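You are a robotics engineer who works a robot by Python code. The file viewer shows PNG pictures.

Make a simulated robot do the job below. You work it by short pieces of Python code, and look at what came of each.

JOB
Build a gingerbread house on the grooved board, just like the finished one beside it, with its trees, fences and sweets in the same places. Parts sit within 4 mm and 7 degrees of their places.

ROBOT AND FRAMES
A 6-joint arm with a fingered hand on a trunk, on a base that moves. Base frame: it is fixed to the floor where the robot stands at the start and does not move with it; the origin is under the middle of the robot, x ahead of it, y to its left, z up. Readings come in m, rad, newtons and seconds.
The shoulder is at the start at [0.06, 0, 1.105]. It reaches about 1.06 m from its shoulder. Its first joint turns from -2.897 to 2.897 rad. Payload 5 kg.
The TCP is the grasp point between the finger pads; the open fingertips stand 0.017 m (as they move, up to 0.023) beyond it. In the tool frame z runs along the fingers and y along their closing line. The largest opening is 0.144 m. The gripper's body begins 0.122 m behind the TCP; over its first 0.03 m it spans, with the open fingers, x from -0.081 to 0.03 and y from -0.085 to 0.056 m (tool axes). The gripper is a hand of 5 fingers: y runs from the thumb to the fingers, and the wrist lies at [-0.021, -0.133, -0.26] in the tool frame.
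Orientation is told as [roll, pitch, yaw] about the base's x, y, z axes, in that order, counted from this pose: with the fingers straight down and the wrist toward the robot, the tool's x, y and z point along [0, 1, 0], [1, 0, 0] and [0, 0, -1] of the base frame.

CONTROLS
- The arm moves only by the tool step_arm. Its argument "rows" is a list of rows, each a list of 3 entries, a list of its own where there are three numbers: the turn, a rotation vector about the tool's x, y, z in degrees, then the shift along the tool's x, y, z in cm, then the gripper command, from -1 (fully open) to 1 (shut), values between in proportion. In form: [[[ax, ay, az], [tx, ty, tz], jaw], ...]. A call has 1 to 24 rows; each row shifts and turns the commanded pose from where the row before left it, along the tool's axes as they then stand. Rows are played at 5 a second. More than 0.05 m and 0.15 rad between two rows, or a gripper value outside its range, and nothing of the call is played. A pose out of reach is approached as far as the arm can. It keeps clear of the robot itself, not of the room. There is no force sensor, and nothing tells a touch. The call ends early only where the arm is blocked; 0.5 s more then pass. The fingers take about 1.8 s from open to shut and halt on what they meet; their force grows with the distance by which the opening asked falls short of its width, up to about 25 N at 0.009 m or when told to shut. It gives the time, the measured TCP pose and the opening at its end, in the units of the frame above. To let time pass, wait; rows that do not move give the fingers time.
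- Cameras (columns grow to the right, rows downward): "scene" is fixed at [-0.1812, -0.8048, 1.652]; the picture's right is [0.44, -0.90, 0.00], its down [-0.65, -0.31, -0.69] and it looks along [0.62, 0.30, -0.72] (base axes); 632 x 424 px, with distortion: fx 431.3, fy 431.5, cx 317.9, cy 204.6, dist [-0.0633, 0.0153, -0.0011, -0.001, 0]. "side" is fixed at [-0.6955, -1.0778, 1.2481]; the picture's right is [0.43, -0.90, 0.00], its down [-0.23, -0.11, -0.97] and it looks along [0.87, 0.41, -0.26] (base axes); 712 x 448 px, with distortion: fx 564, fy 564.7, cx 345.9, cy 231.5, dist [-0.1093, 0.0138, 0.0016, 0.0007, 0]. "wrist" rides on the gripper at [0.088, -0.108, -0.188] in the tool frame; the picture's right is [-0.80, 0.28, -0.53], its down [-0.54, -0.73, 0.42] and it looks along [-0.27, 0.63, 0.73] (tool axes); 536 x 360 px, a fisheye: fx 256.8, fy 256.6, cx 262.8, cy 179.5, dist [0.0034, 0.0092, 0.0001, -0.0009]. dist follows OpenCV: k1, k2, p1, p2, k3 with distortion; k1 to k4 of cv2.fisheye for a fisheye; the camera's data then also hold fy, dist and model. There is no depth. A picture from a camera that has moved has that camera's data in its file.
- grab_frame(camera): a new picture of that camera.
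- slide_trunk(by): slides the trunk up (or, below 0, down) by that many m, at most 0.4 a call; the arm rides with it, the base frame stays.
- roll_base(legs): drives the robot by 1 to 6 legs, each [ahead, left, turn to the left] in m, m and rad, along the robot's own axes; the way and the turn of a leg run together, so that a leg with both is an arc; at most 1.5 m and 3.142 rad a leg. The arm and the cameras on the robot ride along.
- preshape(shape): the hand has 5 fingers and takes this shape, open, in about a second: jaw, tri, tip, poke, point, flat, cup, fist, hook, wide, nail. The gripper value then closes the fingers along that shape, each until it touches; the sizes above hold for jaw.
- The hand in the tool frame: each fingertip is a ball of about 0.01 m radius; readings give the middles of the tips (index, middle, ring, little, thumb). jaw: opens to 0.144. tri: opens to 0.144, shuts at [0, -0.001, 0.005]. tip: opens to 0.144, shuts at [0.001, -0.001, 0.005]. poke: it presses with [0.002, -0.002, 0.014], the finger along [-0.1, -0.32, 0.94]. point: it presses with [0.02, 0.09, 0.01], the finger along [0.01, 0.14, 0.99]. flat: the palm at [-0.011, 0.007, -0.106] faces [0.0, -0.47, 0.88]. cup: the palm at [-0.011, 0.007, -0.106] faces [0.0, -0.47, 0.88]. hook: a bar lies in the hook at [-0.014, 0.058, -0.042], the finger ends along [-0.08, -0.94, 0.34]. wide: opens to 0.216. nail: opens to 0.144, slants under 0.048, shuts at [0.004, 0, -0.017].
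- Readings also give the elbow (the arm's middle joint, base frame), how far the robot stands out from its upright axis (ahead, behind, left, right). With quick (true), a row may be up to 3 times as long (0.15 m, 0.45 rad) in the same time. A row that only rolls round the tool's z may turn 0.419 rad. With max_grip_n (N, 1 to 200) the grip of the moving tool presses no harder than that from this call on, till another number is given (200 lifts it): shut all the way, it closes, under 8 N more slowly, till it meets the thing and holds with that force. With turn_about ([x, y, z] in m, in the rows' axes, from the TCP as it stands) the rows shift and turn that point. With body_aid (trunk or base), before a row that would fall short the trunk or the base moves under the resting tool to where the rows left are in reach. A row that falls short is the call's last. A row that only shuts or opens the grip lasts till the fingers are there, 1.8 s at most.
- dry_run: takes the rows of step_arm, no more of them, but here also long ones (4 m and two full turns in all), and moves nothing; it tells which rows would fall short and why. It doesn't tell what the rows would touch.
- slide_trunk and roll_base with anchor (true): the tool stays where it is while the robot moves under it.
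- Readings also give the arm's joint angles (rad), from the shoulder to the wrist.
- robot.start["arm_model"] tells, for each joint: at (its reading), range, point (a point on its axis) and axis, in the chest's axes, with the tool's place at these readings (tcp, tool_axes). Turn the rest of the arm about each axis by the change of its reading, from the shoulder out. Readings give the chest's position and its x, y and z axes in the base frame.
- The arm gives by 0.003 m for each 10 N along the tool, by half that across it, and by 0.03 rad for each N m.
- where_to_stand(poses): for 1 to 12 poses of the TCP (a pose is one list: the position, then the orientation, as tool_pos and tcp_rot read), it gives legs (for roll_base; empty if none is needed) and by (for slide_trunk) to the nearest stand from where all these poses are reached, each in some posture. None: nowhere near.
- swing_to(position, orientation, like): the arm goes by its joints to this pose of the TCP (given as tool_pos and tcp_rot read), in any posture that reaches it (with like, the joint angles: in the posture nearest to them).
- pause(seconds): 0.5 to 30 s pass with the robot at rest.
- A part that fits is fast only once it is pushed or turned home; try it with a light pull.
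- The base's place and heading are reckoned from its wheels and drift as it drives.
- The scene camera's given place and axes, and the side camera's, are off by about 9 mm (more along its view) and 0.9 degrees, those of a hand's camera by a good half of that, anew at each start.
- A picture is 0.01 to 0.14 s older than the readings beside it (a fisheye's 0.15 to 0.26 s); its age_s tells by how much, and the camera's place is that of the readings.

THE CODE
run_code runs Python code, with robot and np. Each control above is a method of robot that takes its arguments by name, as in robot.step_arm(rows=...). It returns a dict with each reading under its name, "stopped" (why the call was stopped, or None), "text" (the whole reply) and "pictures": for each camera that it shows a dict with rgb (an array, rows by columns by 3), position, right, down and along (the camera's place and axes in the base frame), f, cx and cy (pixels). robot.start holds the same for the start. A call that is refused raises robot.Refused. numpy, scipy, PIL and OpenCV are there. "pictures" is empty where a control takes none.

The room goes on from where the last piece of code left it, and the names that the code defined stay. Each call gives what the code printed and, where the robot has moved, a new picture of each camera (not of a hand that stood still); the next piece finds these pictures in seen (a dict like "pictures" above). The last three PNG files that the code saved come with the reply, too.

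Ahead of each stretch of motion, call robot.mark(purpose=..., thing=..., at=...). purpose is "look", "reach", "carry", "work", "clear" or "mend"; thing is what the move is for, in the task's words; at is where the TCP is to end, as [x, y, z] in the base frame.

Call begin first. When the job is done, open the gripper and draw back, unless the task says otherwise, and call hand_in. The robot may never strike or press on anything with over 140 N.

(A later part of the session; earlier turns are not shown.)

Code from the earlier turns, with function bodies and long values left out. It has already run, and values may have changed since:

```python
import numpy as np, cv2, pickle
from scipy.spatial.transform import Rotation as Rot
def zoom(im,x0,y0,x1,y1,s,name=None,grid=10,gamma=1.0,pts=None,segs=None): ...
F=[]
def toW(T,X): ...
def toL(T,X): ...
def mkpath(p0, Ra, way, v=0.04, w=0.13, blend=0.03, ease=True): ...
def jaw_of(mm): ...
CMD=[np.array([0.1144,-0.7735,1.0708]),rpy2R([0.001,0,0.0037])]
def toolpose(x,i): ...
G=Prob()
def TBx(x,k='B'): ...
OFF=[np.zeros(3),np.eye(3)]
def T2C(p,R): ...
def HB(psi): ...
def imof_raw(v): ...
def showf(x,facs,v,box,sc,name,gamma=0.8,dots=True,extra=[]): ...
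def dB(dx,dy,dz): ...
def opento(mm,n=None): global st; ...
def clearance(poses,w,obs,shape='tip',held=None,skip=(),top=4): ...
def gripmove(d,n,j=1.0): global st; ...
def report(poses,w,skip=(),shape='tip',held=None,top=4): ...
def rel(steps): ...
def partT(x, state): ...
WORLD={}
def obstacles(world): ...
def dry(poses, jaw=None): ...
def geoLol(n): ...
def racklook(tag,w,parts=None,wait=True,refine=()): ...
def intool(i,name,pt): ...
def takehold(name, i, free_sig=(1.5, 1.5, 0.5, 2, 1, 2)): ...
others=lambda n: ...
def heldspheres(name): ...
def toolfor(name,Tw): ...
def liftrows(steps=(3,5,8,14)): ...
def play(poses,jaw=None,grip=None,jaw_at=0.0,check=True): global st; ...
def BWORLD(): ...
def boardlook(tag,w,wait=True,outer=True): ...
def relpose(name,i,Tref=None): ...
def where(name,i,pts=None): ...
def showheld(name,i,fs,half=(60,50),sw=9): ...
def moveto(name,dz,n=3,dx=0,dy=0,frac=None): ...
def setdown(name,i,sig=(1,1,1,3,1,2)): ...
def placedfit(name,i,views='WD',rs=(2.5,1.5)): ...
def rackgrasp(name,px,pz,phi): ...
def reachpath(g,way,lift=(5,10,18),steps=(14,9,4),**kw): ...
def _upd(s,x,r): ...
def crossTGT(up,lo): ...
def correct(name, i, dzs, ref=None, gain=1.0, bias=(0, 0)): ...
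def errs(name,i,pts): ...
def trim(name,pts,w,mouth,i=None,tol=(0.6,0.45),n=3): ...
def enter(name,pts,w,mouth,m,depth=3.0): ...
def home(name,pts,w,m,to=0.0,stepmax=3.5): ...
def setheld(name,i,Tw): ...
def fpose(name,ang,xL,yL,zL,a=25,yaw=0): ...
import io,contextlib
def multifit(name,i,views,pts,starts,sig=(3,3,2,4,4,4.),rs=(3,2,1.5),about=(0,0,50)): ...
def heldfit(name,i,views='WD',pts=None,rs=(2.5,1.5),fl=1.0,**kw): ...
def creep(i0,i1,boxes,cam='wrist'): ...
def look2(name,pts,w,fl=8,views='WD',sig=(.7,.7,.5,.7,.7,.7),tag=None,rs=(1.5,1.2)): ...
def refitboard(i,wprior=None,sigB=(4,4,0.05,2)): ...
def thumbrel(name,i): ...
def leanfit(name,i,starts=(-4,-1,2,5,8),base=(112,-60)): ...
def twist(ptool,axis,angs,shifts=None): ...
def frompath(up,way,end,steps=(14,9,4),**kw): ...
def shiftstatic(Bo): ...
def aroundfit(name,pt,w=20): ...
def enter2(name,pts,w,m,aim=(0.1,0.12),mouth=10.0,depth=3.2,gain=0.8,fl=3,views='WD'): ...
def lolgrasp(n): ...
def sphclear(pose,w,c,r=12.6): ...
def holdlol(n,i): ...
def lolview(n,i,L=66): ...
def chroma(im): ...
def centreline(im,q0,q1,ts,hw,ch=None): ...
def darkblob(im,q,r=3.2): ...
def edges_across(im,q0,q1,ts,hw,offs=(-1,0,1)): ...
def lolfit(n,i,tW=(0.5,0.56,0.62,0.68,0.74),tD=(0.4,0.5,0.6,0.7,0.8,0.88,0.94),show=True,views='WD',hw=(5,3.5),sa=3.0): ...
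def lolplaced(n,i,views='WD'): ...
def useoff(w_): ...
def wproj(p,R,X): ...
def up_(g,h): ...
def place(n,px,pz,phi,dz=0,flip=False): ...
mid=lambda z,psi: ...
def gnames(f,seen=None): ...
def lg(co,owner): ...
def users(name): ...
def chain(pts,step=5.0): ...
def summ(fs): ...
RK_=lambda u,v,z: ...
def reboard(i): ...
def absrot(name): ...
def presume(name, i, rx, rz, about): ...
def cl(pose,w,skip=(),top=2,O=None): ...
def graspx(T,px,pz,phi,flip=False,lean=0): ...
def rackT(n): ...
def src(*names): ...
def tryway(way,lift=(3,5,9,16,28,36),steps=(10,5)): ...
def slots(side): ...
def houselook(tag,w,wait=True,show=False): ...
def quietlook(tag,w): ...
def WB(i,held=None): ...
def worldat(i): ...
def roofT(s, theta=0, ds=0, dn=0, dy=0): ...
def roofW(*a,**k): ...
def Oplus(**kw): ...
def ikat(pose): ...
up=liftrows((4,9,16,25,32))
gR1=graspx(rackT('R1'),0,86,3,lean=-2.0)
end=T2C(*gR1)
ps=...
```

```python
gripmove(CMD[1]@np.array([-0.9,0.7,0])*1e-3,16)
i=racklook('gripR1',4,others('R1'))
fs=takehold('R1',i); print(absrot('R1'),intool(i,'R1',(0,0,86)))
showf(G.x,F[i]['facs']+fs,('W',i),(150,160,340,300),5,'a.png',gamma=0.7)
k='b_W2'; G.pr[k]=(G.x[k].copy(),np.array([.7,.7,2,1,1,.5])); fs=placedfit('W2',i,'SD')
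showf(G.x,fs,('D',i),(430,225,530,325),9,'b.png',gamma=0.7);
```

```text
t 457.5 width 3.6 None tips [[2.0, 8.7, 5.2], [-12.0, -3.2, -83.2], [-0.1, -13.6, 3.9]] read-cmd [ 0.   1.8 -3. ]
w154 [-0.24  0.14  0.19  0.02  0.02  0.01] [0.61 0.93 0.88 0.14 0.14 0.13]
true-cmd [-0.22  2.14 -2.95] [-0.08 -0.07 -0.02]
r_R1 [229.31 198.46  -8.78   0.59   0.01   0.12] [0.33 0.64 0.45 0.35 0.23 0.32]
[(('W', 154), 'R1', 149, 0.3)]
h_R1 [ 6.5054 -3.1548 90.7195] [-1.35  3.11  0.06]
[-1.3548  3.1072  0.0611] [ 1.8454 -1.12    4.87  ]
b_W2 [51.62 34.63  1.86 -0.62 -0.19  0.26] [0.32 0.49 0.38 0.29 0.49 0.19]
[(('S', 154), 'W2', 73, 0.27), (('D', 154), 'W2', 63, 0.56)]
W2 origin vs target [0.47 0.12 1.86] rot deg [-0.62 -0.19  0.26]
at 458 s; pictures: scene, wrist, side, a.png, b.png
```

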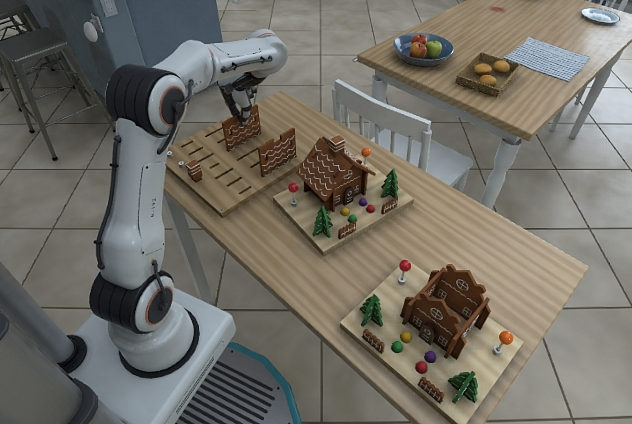

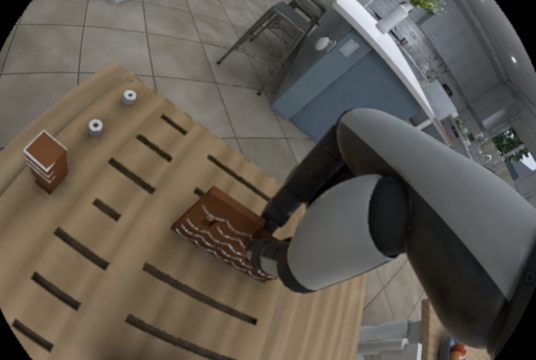

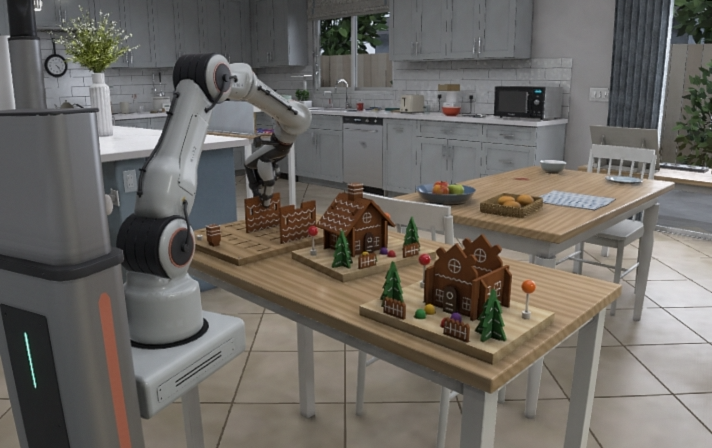

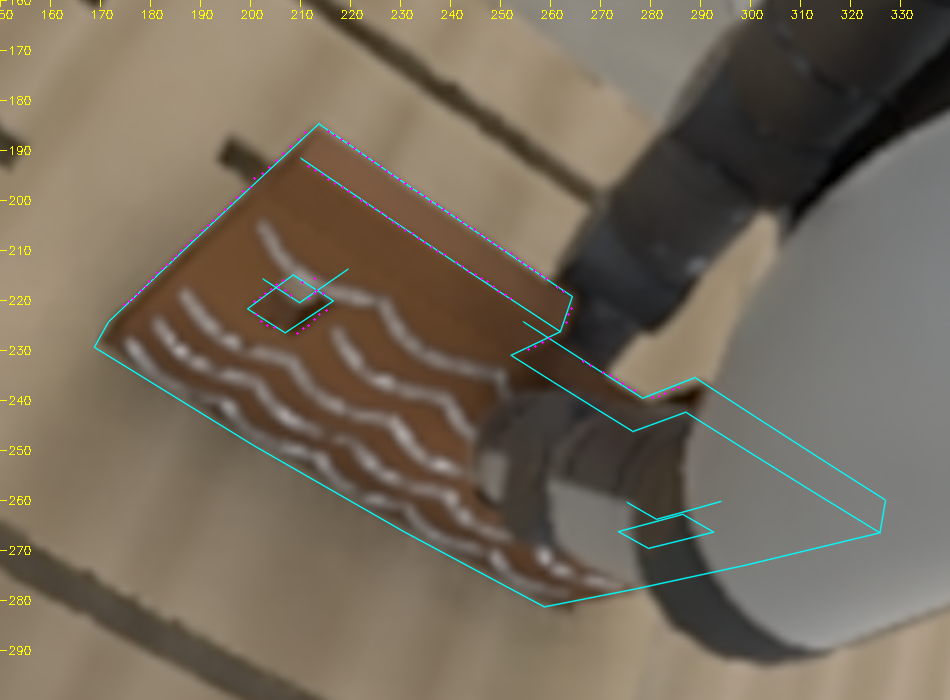

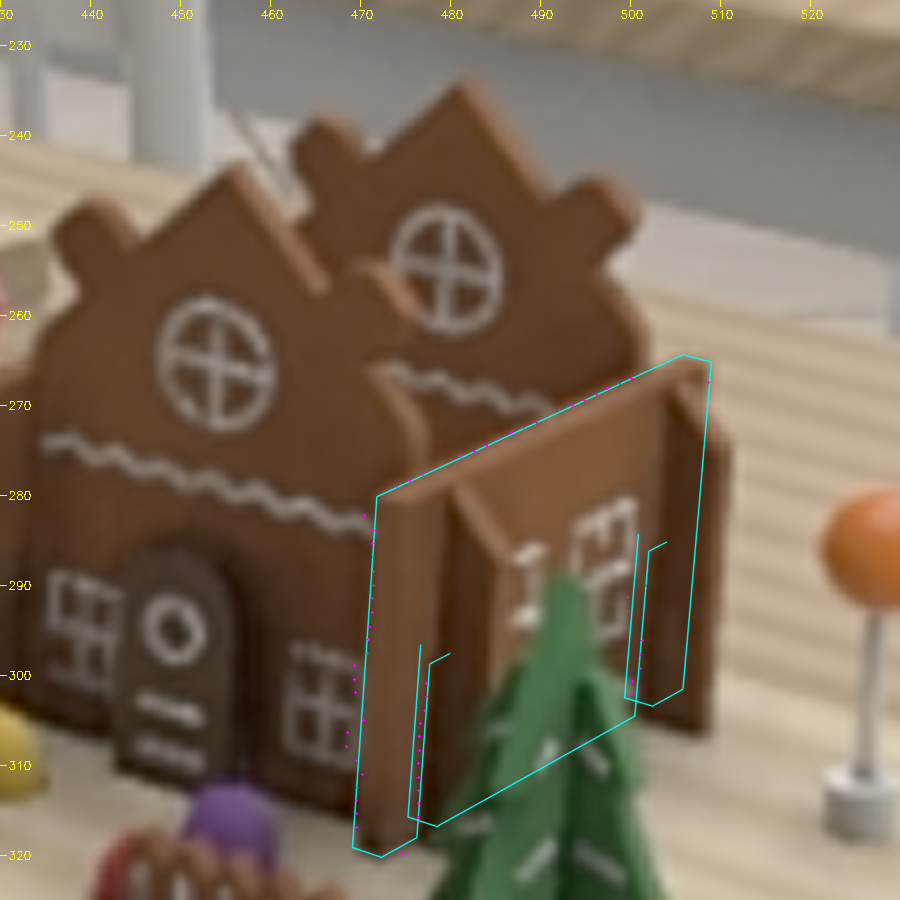

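```python
G.x['b_W2']=np.array([51.6,34.9,1.2,0,0,0.]); G.x['b_W1']=np.array([-52.6,35.2,1.0,0,0,0.])
presume('R1',i,-1.5,3.0,(0,0,86))
OBS=obstacles(WORLD)
OFF[0]=np.array([0.0,0.0025,-0.0015]); OFF[1]=np.eye(3)
end=T2C(*toolfor('R1',roofW(-1,dn=32))); print(end[0],np.round(end[1],2))
def slerp(Ra,Rb,t): return Rot.from_rotvec(Rot.from_matrix(Rb@Ra.T).as_rotvec()*t).as_matrix()@Ra
nL=TBx(G.x)[1]@np.array([-1,0,1])/2**.5
upl=liftrows((3,5,9,16,28,36))
pre=(end[0]+nL*0.012+[0,0,0.022],end[1])
way=[((0.645,-0.19,1.06),HB(82)),((0.50,-0.40,1.13),HB(25)),((0.405,-0.64,1.10),slerp(HB(25),end[1],0.6)),pre]
ps=upl+mkpath(upl[-1][0],upl[-1][1],way,v=0.047,w=0.149)+[(pre[0]+(end[0]-pre[0])*t,end[1]) for t in (0.5,0.85,1)]
report(ps[3:],4,held=heldspheres('R1'),top=8); dry(ps)
print(np.round([p for p,_ in ps],3)[::2])
for dn in (32,17,0): print(dn,clearance([toolfor('R1',roofW(-1,dn=dn))],4,OBS,'tip',heldspheres('R1'),('G1','G2','W1'),3),cl(toolfor('R1',roofW(-1,dn=dn)),20))
```

```text
presumed [-1.42  3.14  3.  ] [ 6.5 -3.4 90.7 -0.1 -0.   2.9]
[ 0.3578 -0.8037  0.9687] [[ 0.94 -0.28  0.17]
 [-0.32 -0.67  0.67]
 [-0.08 -0.69 -0.72]]
31 rows err 0.0 smin 0.067 step 0.11 q [ 1.14  0.56  0.    1.07 -0.65  2.02  0.09] [(1.8, 'rack', 'held', 0), (12.9, 'lolR', 'held', 92), (19.6, 'table', 'held', 0), (21.3, 'G2', 'held', 92), (22.0, 'G1', 'held', 92), (25.7, 'T3', 'held', 92), (30.5, 'T4', 'held', 92), (33.1, 'W1', 'held', 92)]
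every row is in reach
[[ 0.686 -0.136  0.908]
 [ 0.686 -0.136  0.922]
 [ 0.686 -0.136  0.966]
 [ 0.676 -0.15   1.016]
 [ 0.634 -0.205  1.065]
 [ 0.593 -0.266  1.085]
 [ 0.551 -0.326  1.105]
 [ 0.51  -0.386  1.125]
 [ 0.484 -0.441  1.125]
 [ 0.462 -0.495  1.118]
 [ 0.441 -0.549  1.111]
 [ 0.42  -0.603  1.105]
 [ 0.401 -0.656  1.09 ]
 [ 0.386 -0.708  1.056]
 [ 0.371 -0.76   1.022]
 [ 0.361 -0.796  0.999]
 [ 0.358 -0.803  0.973]]
32 [(10.2, 'lolR', 'held', 0), (23.8, 'T3', 'held', 0), (29.1, 'T4', 'held', 0)] [(24.4, 'G2', 'ring'), (29.8, 'G1', 'index')]
17 [(12.1, 'lolR', 'held', 0), (23.5, 'T3', 'held', 0), (26.9, 'T4', 'held', 0)] [(22.8, 'G2', 'ring'), (29.7, 'G1', 'index')]
0 [(23.7, 'lolR', 'held', 0), (28.6, 'T3', 'held', 0), (29.3, 'T4', 'held', 0)] [(12.1, 'G2', 'ring'), (27.9, 'G1', 'index')]
at 458 s; pictures: scene, wrist, side
```

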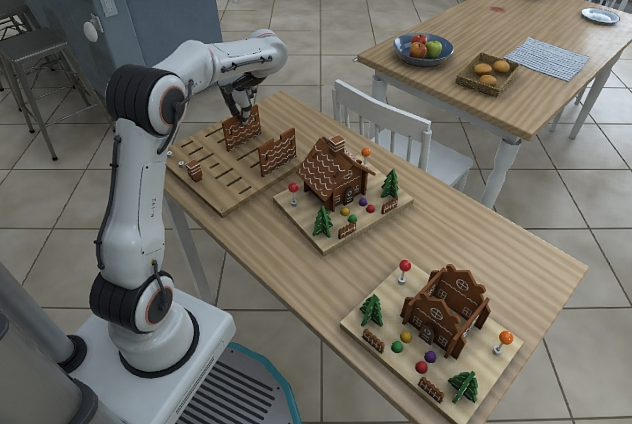

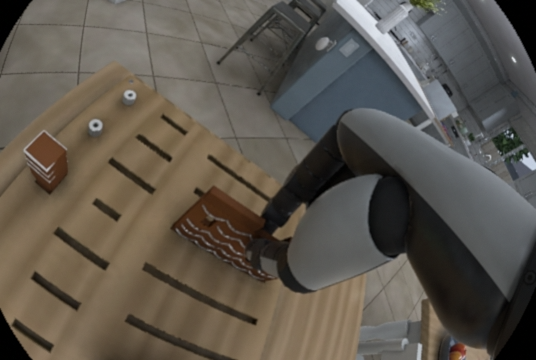

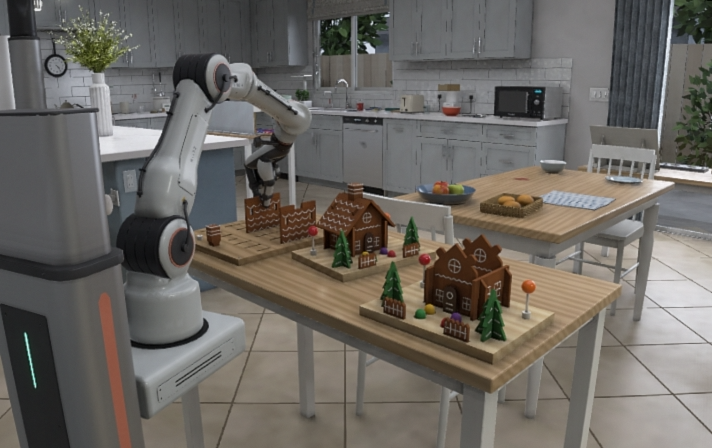

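```python
end=T2C(*toolfor('R1',roofW(-1,dn=30,ds=-11)))
pre=(end[0]+nL*0.006+[0,0,0.026],end[1])
way=[((0.645,-0.19,1.06),HB(82)),((0.50,-0.40,1.13),HB(25)),((0.405,-0.64,1.11),slerp(HB(25),end[1],0.6)),pre]
ps=upl+mkpath(upl[-1][0],upl[-1][1],way,v=0.047,w=0.149)+[(pre[0]+(end[0]-pre[0])*t,end[1]) for t in (0.5,0.85,1)]
report(ps[3:],4,held=heldspheres('R1'),top=5)
robot.mark(purpose='carry',thing='left roof',at=[float(x) for x in toolfor('R1',roofW(-1))[0]])
play(ps)
REG=['G1','G2','W1','W2']
i=houselook('hoverR1',4)
ptsR=[(-45,3.4,69.3),(45,3.4,69.3),(0,3.4,11.6)]
fs=multifit('R1',i,'WDS',ptsR,[(0,0,0,0,0,0),(0,0,0,3,0,0),(0,0,0,6,0,0),(0,0,0,-3,0,0),(0,0,0,3,2,0),(0,0,0,3,-2,0),(0,0,0,3,0,-2)],about=(0,0,86))
print(absrot('R1')); showheld('R1',i,fs)
```

```text
31 rows err 0.0 smin 0.06 step 0.11 q [ 1.15  0.58  0.    1.02 -0.67  2.07  0.06] [(1.8, 'rack', 'held', 0), (19.6, 'table', 'held', 0), (19.8, 'G2', 'held', 92), (20.5, 'G1', 'held', 92), (23.7, 'lolR', 'held', 92)]
t 466.4 rows 34 read-cmd mm [ 2.1  1.1 -2.4] deg [-0.04 -0.1   0.31] width 3.6 trunk [-0.364, 0.226]
w155 [ 1.58  2.29 -0.31 -0.2   0.1  -0.03] [0.2  0.16 0.26 0.06 0.08 0.05]
[(('W', 155), 'board', 182, 0.17), (('W', 155), 'G1', 71, 0.29), (('W', 155), 'G2', 4, 0.86), (('W', 155), 'W1', 17, 0.22), (('W', 155), 'W2', 81, 0.24)]
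true-cmd [ 2.35  3.54 -2.02] [-0.39 -0.01  0.15]
278.4 [ 6.1 -6.2 89.1 -1.9 -0.4  3.2] (0, 0, 0, -3, 0, 0)
225.7 [ 5.7 -4.9 87.5 -0.7 -0.8  3.3] (0, 0, 0, 0, 0, 0)
222.9 [ 4.8 -2.1 88.3  0.6 -1.2  2.6] (0, 0, 0, 3, 0, 0)
215.2 [ 4.8 -1.9 88.9  0.6 -1.1  2.4] (0, 0, 0, 3, 2, 0)
h_R1 [ 6.07 -6.24 89.16 -1.92 -0.36  3.13] [0.2  0.12 0.29 0.09 0.15 0.12]
[(('W', 155), 'R1', 183, 0.41), (('D', 155), 'R1', 80, 0.31), (('S', 155), 'R1', 102, 0.37)]
R1 origin vs target [ -1.67 -33.21  10.88] rot deg [-1.41 -0.33  0.39]
  pts-target [[-2.1, -31.82, 10.51], [-2.1, -31.19, 11.03], [-1.76, -32.93, 10.79]]
[-3.1842  2.7806  3.249 ]
at 467 s; pictures: scene, wrist, side, a.png, b.png, c.png
```

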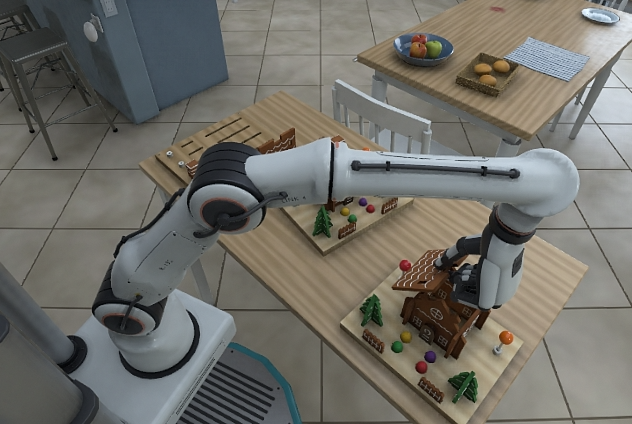

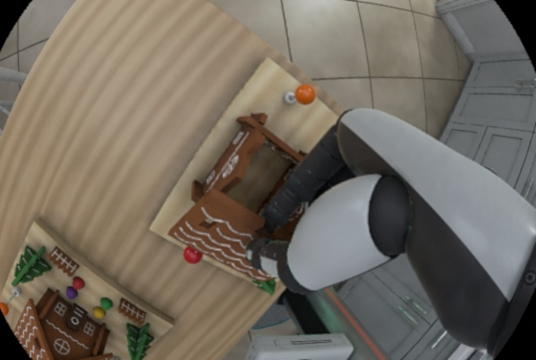

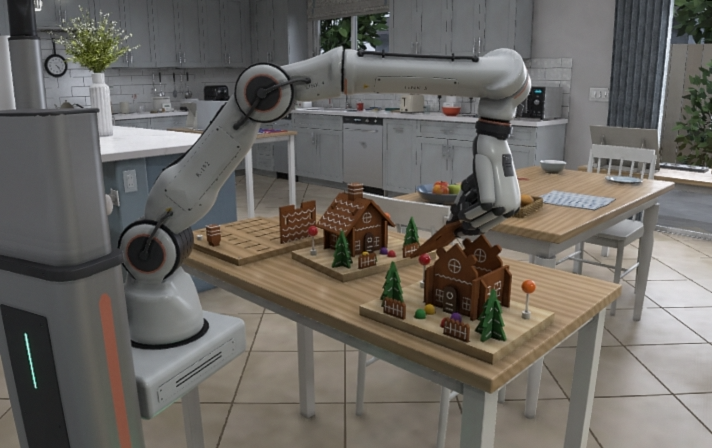

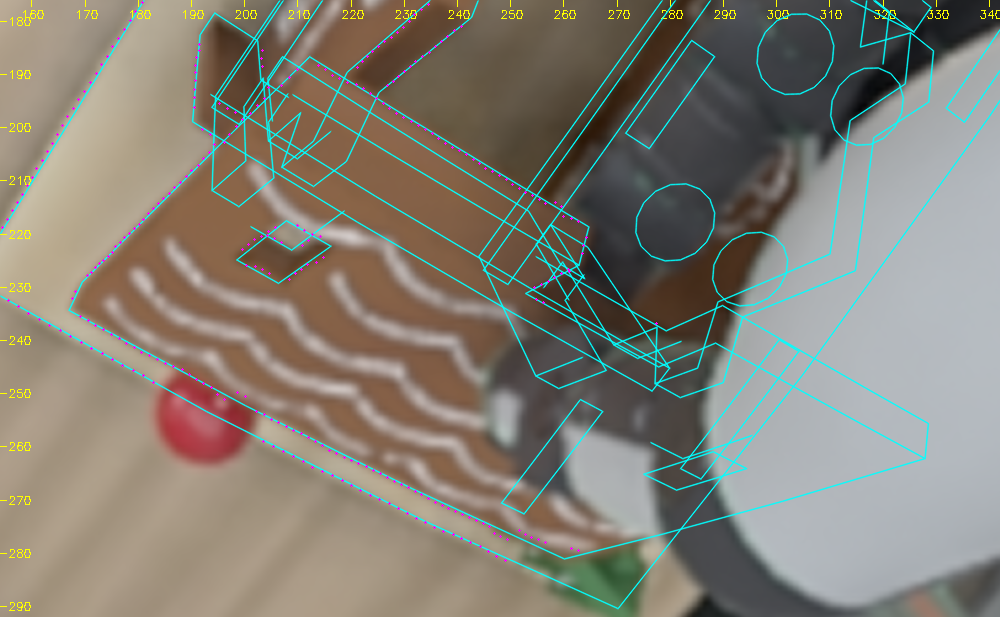

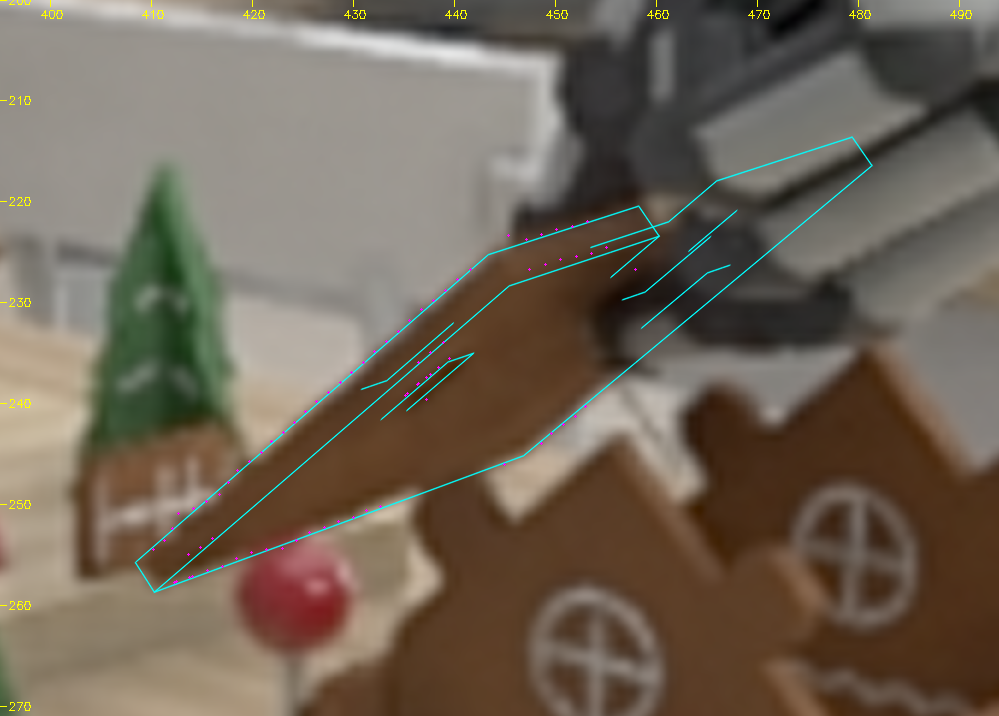

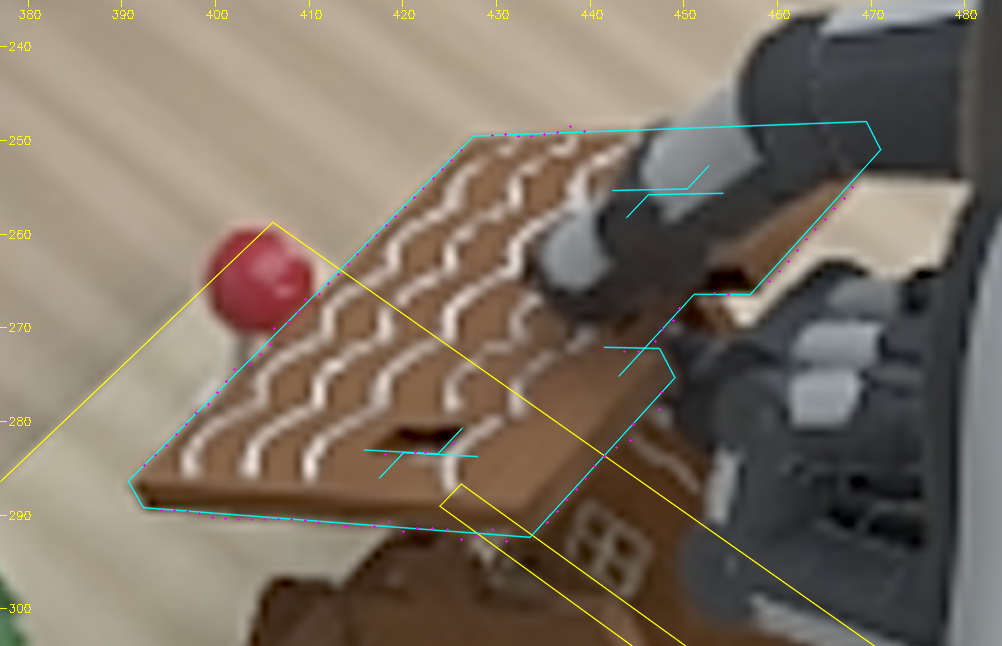

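```python
def rerr(name,i,s):
    T=relpose(name,i)[0]; Tt=roofW(s); pts=np.array(ptsR); E=toL(Tt,toW(T,pts))-pts
    yb=toL(TBx(G.x),toW(T,pts))[:,1]-toL(TBx(G.x),toW(Tt,pts))[:,1]
    return np.c_[yb,-E[:,2],-E[:,1]]   # dy (board), ds (down-slope), dn (outward)
def rlook(name,s,w=4,views='WDS',sig=(.7,.7,.7,.7,.7,.7),rs=(1.5,1.2)):
    i=quietlook(name+'l',w); k=WORLD[name][1][1]; G.pr[k]=(G.x[k].copy(),np.array(sig,float))
    with contextlib.redirect_stdout(io.StringIO()): fs=heldfit(name,i,views,ptsR,rs=rs,fl=1)
    E=rerr(name,i,s); F[i]['hf']=fs
    print(i,name,'dy,ds,dn at holes/eave',np.round(E,2).tolist(),'rot',np.round(relpose(name,i)[2],1),'h',np.round(G.x[k],1),[(f.v[0],len(f.res(G.x)),round(float(np.sqrt(np.mean(f.res(G.x)**2))*f.sig),2)) for f in fs if len(f.res(G.x))])
    return i,E
e=T2C(*toolfor('R1',roofW(-1,dn=18.5,ds=0)))
mid=T2C(*toolfor('R1',roofW(-1,dn=24,ds=-2)))
ps=[(CMD[0]+(mid[0]-CMD[0])*0.45,slerp(CMD[1],e[1],0.5)),mid,(mid[0]+(e[0]-mid[0])*0.7,e[1]),e]
play(ps)
i,E=rlook('R1',-1); showheld('R1',i,F[i]['hf'])
```

```text
t 468.2 rows 4 read-cmd mm [ 1.9  1.6 -1.2] deg [ 0.   -0.24  0.15] width 3.6 trunk [-0.364, 0.226]
reg [190, 73, 1, 14, 81] 0.22 [ 0.76  1.52 -1.19 -0.27  0.18  0.01]
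156 R1 dy,ds,dn at holes/eave [[0.39, -0.54, 18.15], [0.39, -0.62, 18.07], [0.34, -0.58, 18.23]] rot [-0.1 -0.1  0.1] h [ 6.1 -6.4 88.9 -1.9 -0.4  3.2] [('W', 181, 0.34), ('D', 64, 0.27), ('S', 97, 0.33)]
at 469 s; pictures: scene, wrist, side, a.png, b.png, c.png
```

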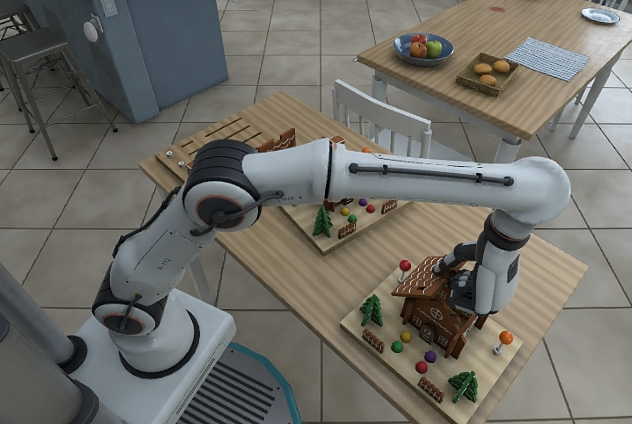

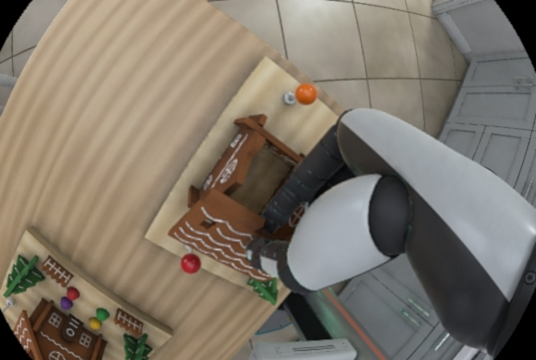

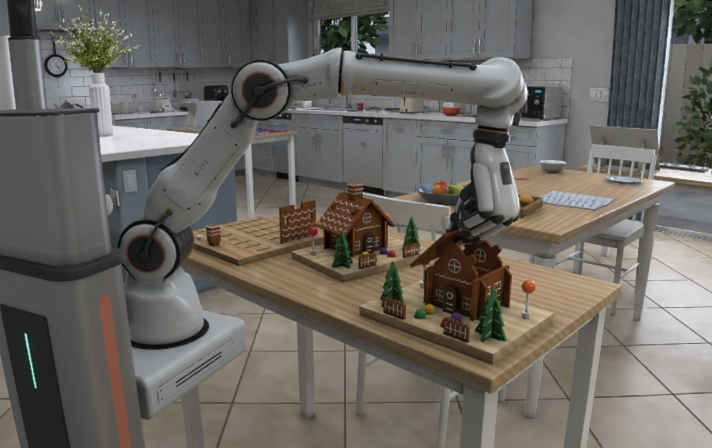

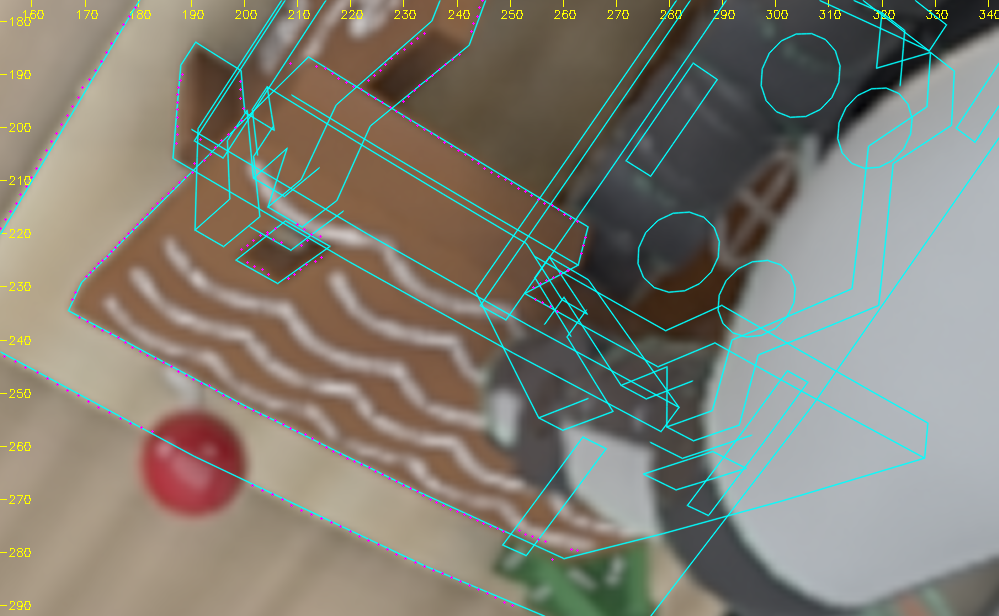

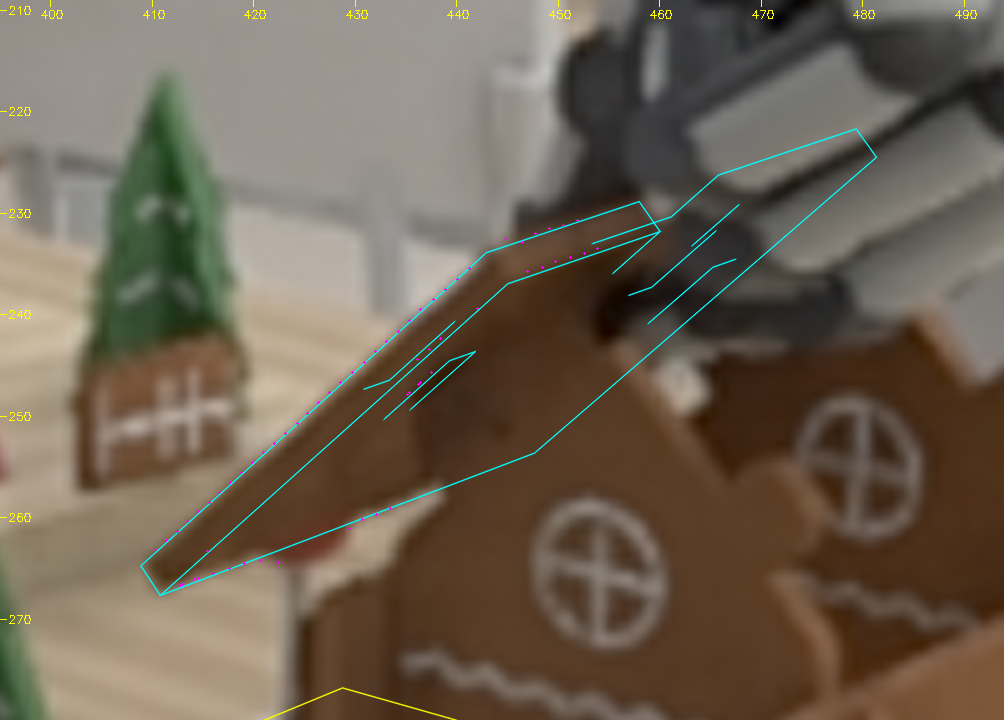

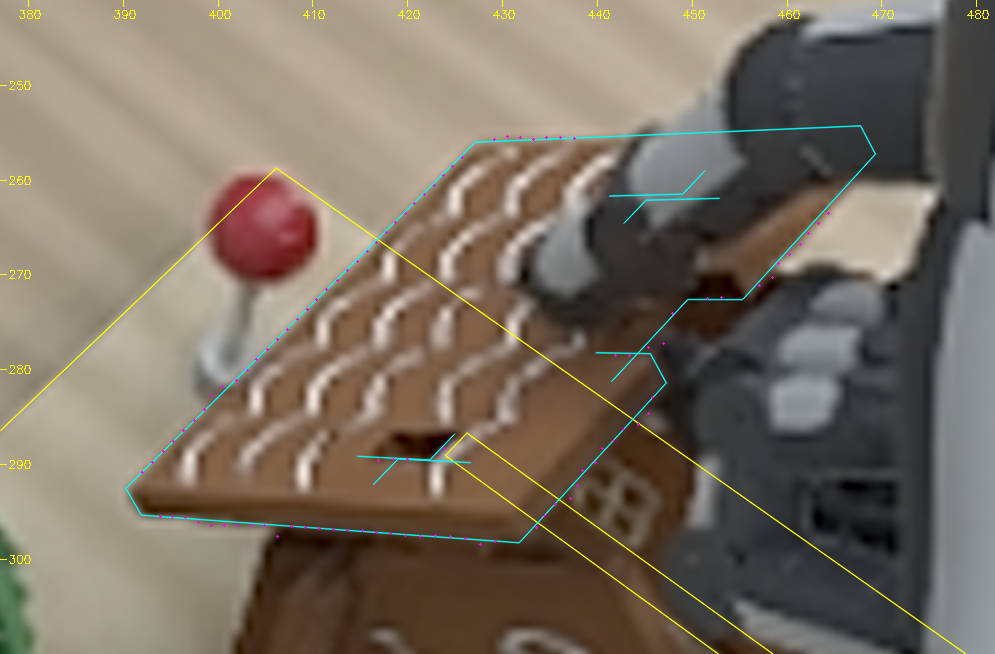

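```python
def rrel(s,steps):  # cumulative (dy, ds, dn) in mm in the frame of roof side s
    rel([(s*(ds+dn)/2**.5,dy,(dn-ds)/2**.5) for dy,ds,dn in steps])
rrel(-1,[(-0.35,0.3,-1.8),(-0.35,0.3,-4),(-0.35,0.3,-6)])
i,E=rlook('R1',-1,sig=(1,1.5,1,3,1,2),rs=(2.5,1.5,1.2)); showheld('R1',i,F[i]['hf'])
a=zoom(imof_raw(('W',i)),175,190,245,250,14,'a.png',gamma=0.7)
```

```text
t 469.5 rows 3 read-cmd mm [ 2.6  1.4 -1.6] deg [ 0.02 -0.2   0.13] width 3.6 trunk [-0.364, 0.226]
reg [190, 75, 0, 13, 83] 0.21 [ 0.53  1.44 -0.16 -0.26  0.09  0.06]
157 R1 dy,ds,dn at holes/eave [[0.11, -0.36, 12.41], [0.11, -0.54, 12.28], [-0.01, -0.45, 12.48]] rot [-0.1 -0.1  0.1] h [ 6.1 -6.5 88.9 -1.9 -0.5  3.2] [('W', 173, 0.36), ('D', 83, 0.18), ('S', 98, 0.34)]
at 470 s; pictures: scene, wrist, side, b.png, c.png, a.png
```

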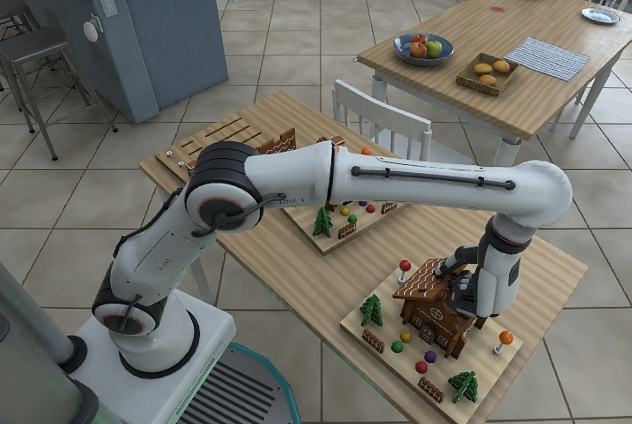

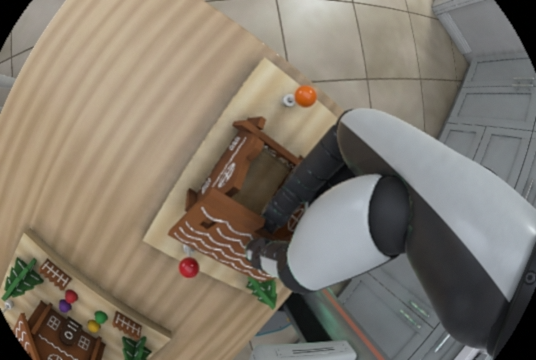

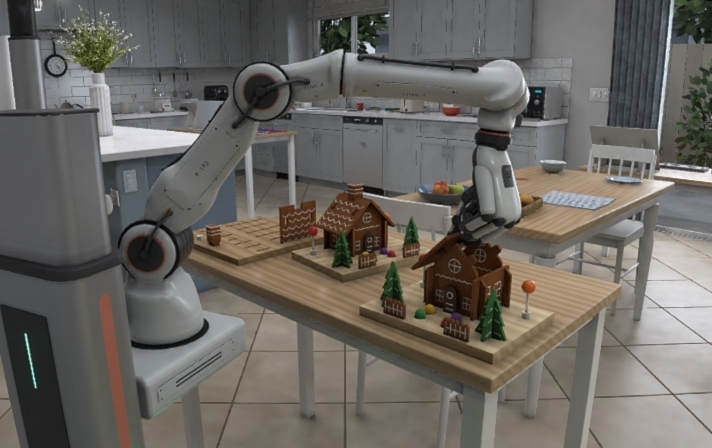

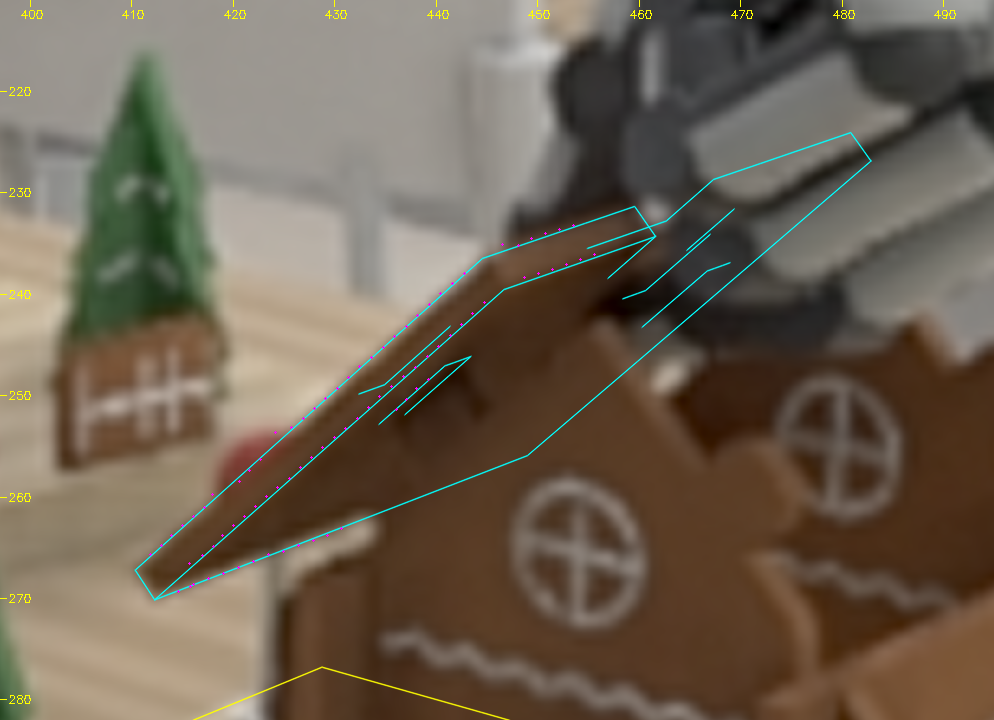

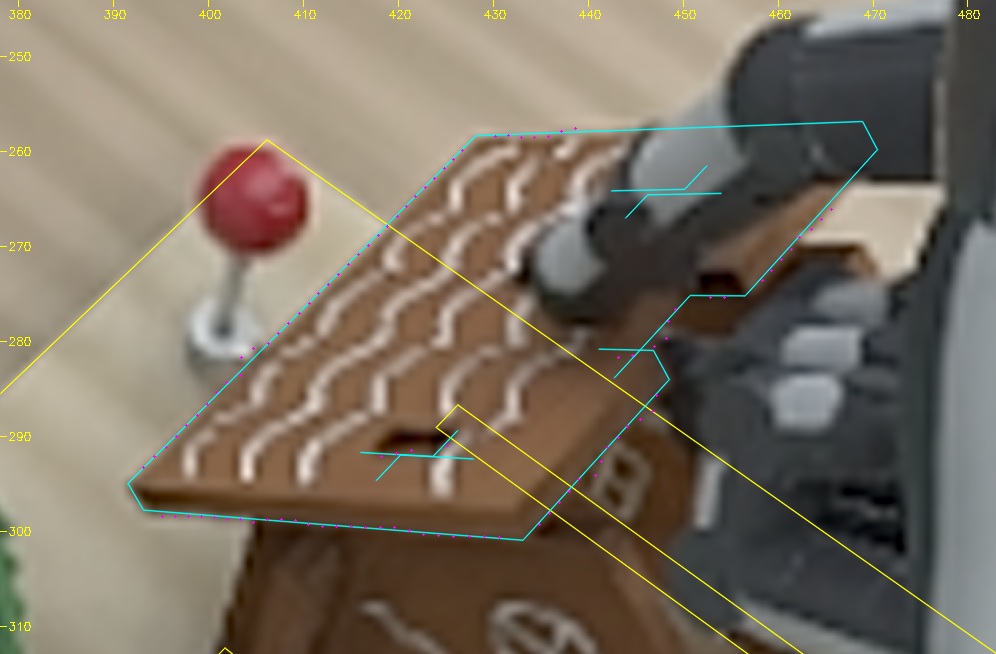

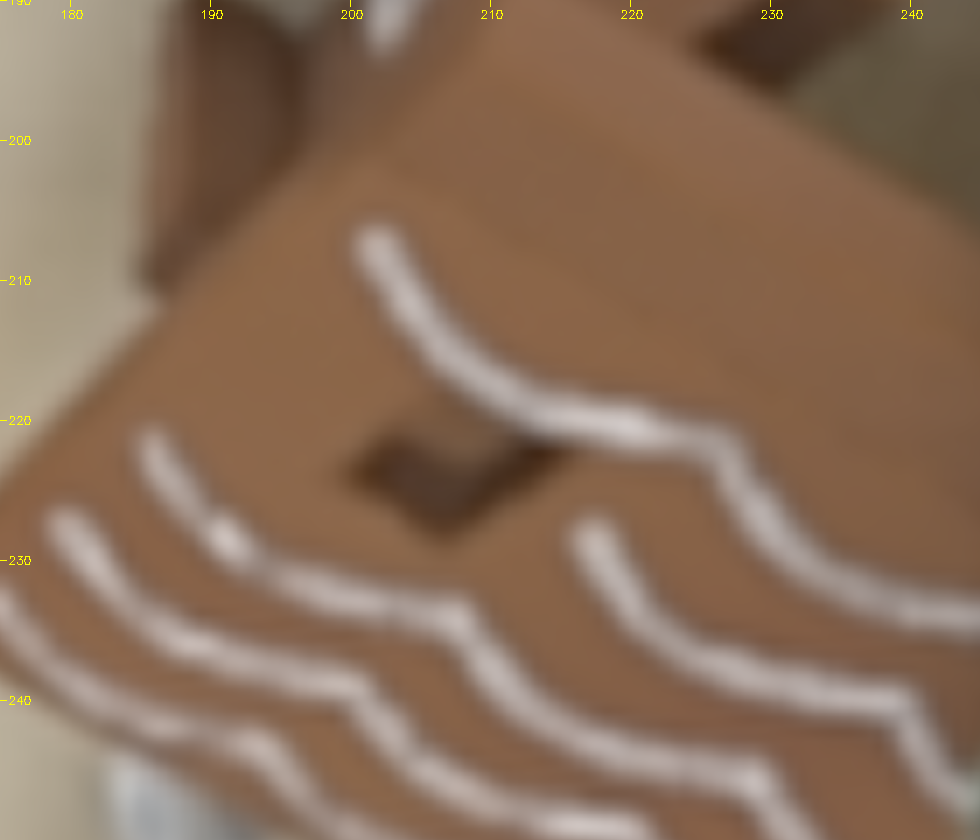

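```python
rrel(-1,[(-0.1,0.3,-2.5),(-0.1,0.6,-5.5),(-0.1,0.7,-8.3),(-0.1,0.7,-10.2)])
i,E=rlook('R1',-1,sig=(1,1.5,1,3,1,2),rs=(2.5,1.5,1.2)); print(cl(toolpose(G.x,i),4,top=3))
showheld('R1',i,F[i]['hf'])
```

```text
t 471.1 rows 4 read-cmd mm [ 2.9  1.9 -2.8] deg [-0.03 -0.18  0.07] width 3.6 trunk [-0.364, 0.226]
reg [196, 83, 0, 13, 77] 0.2 [ 0.11  1.18  0.18 -0.26  0.02  0.03]
158 R1 dy,ds,dn at holes/eave [[-0.68, 0.63, 2.36], [-0.68, 0.78, 2.27], [-0.58, 0.7, 2.38]] rot [-0.1  0.1  0.1] h [ 6.3 -6.4 88.6 -1.9 -0.3  3.1] [('W', 157, 0.46), ('D', 69, 0.28), ('S', 99, 0.42)]
[(15.6, 'G2', 'ring'), (29.2, 'G1', 'index'), (38.1, 'W1', 'index')]
at 472 s; pictures: scene, wrist, side, a.png, b.png, c.png
```

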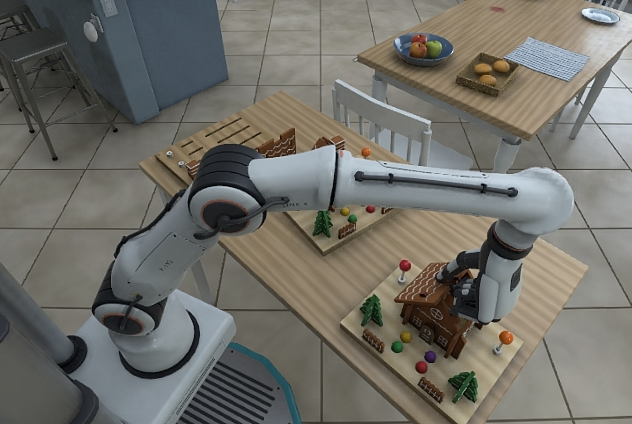

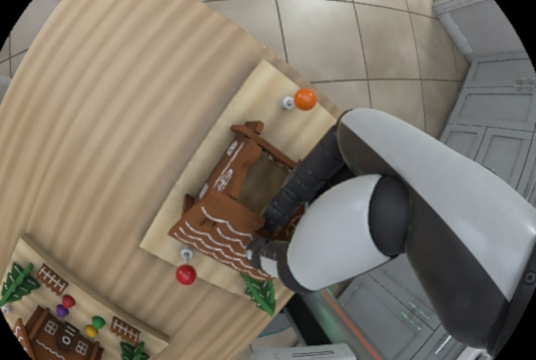

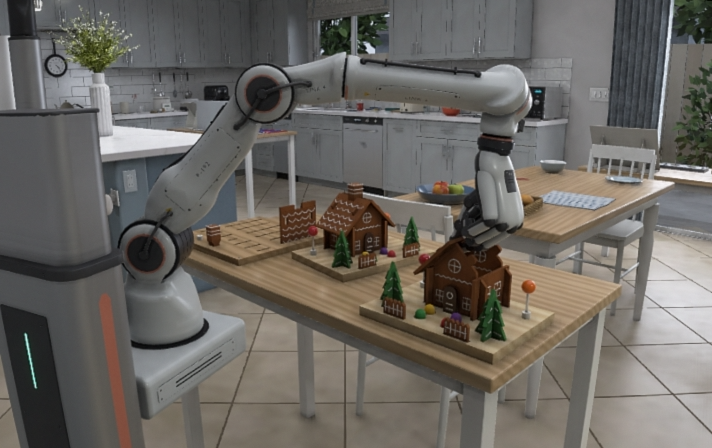

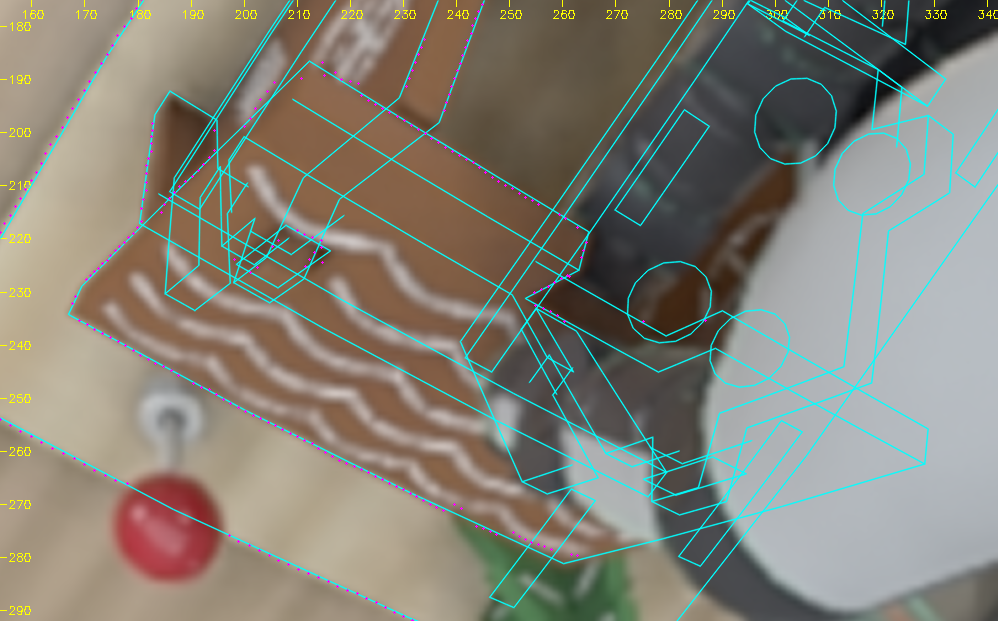

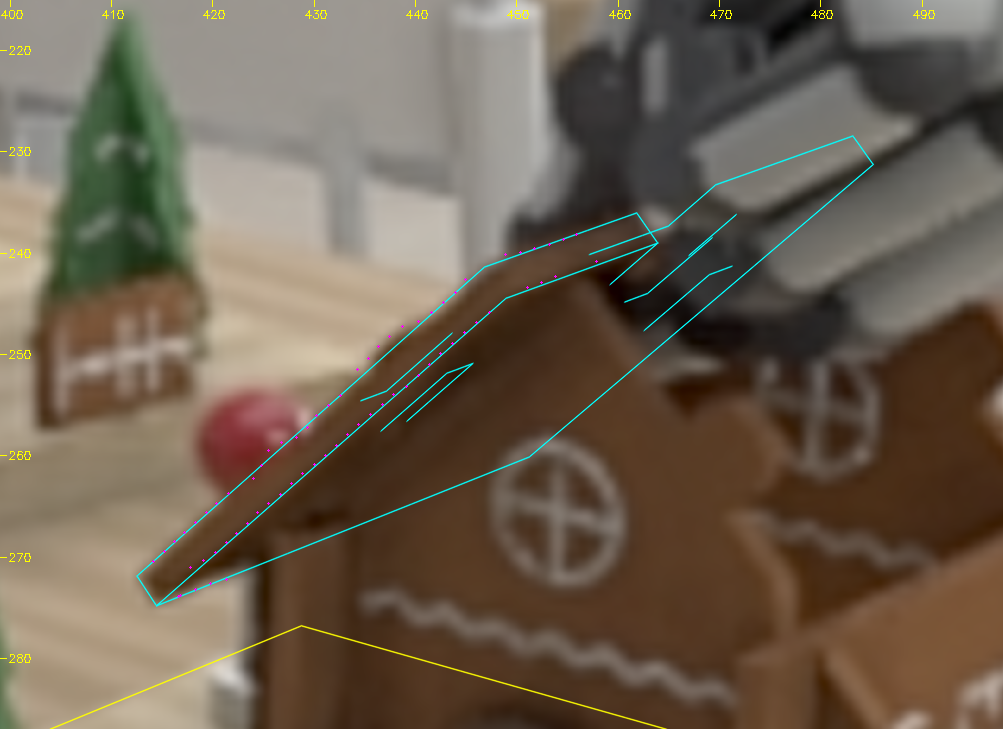

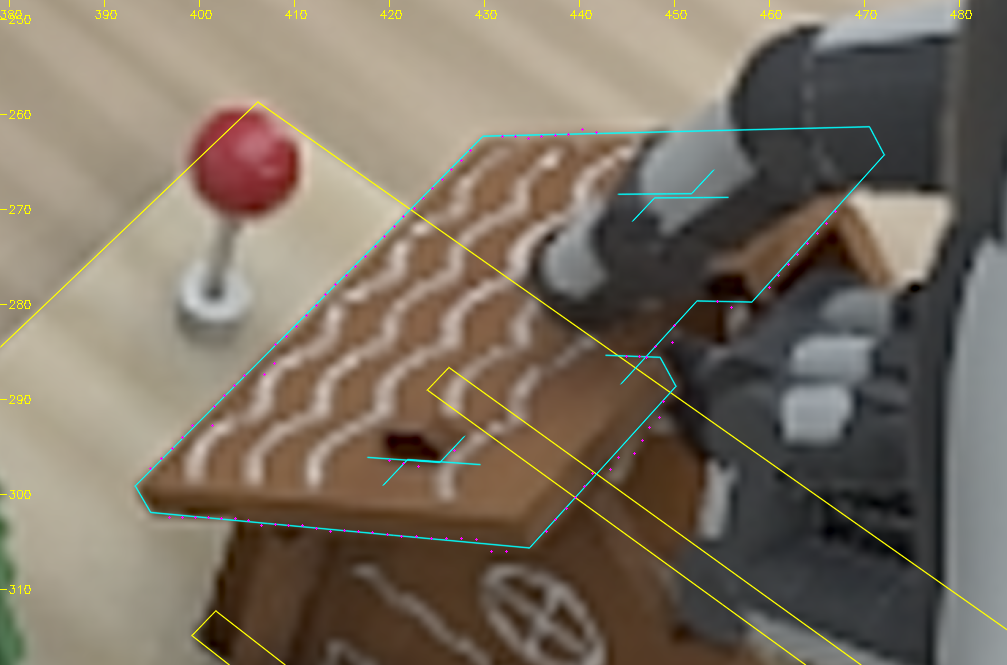

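```python
rrel(-1,[(0.3,-0.1,-1.2),(0.3,-0.1,-1.9)])
setdown('R1',i); G.x['b_R1']=np.r_[roofT(-1,ds=0.6,dn=0.3)[0],0,0,0]; G.pr['b_R1']=(G.x['b_R1'].copy(),np.array([1.5,1,1.5,1.5,1,1.]))
robot.mark(purpose='clear',thing='left roof',at=[float(x) for x in CMD[0]+dB(35,0,45)])
opento(18)
i=quietlook('relR1',18); fs=placedfit('R1',i,'WDS')
def rplaced(name,s):
    T=partT(G.x,WORLD[name][1]); Tt=roofW(s); pts=np.array(ptsR+[(0,3.4,110)]); E=toL(Tt,toW(T,pts))-pts
    yb=toL(TBx(G.x),toW(T,pts))[:,1]-toL(TBx(G.x),toW(Tt,pts))[:,1]; print(name,'dy,ds,dn',np.round(np.c_[yb,-E[:,2],-E[:,1]],2).tolist())
rplaced('R1',-1)
showf(G.x,fs,('S',i),(385,250,485,320),10,'a.png',gamma=0.7);showf(G.x,fs,('D',i),(400,215,500,290),10,'b.png',gamma=0.7);
```

```text
t 472.2 rows 2 read-cmd mm [ 2.7  2.4 -1.9] deg [-0.08 -0.16  0.13] width 3.6 trunk [-0.364, 0.226]
t 473.7 width 19.0 None
reg [193, 85, 0, 11, 69] 0.21 [ 0.36  1.61 -0.32 -0.22  0.04 -0.01]
b_R1 [-82.05  35.29  59.57   0.     0.02   0.2 ] [0.18 0.21 0.33 0.09 0.15 0.14]
[(('W', 159), 'R1', 163, 0.55), (('D', 159), 'R1', 73, 0.5), (('S', 159), 'R1', 93, 0.49)]
R1 origin vs target [-0.09 -0.5  -1.  ] rot deg [0.   0.02 0.2 ]
R1 dy,ds,dn [[0.08, 0.98, 0.66], [0.08, 1.02, 0.35], [0.1, 1.0, 0.5], [0.06, 1.0, 0.5]]
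at 474 s; pictures: scene, wrist, side, a.png, b.png
```

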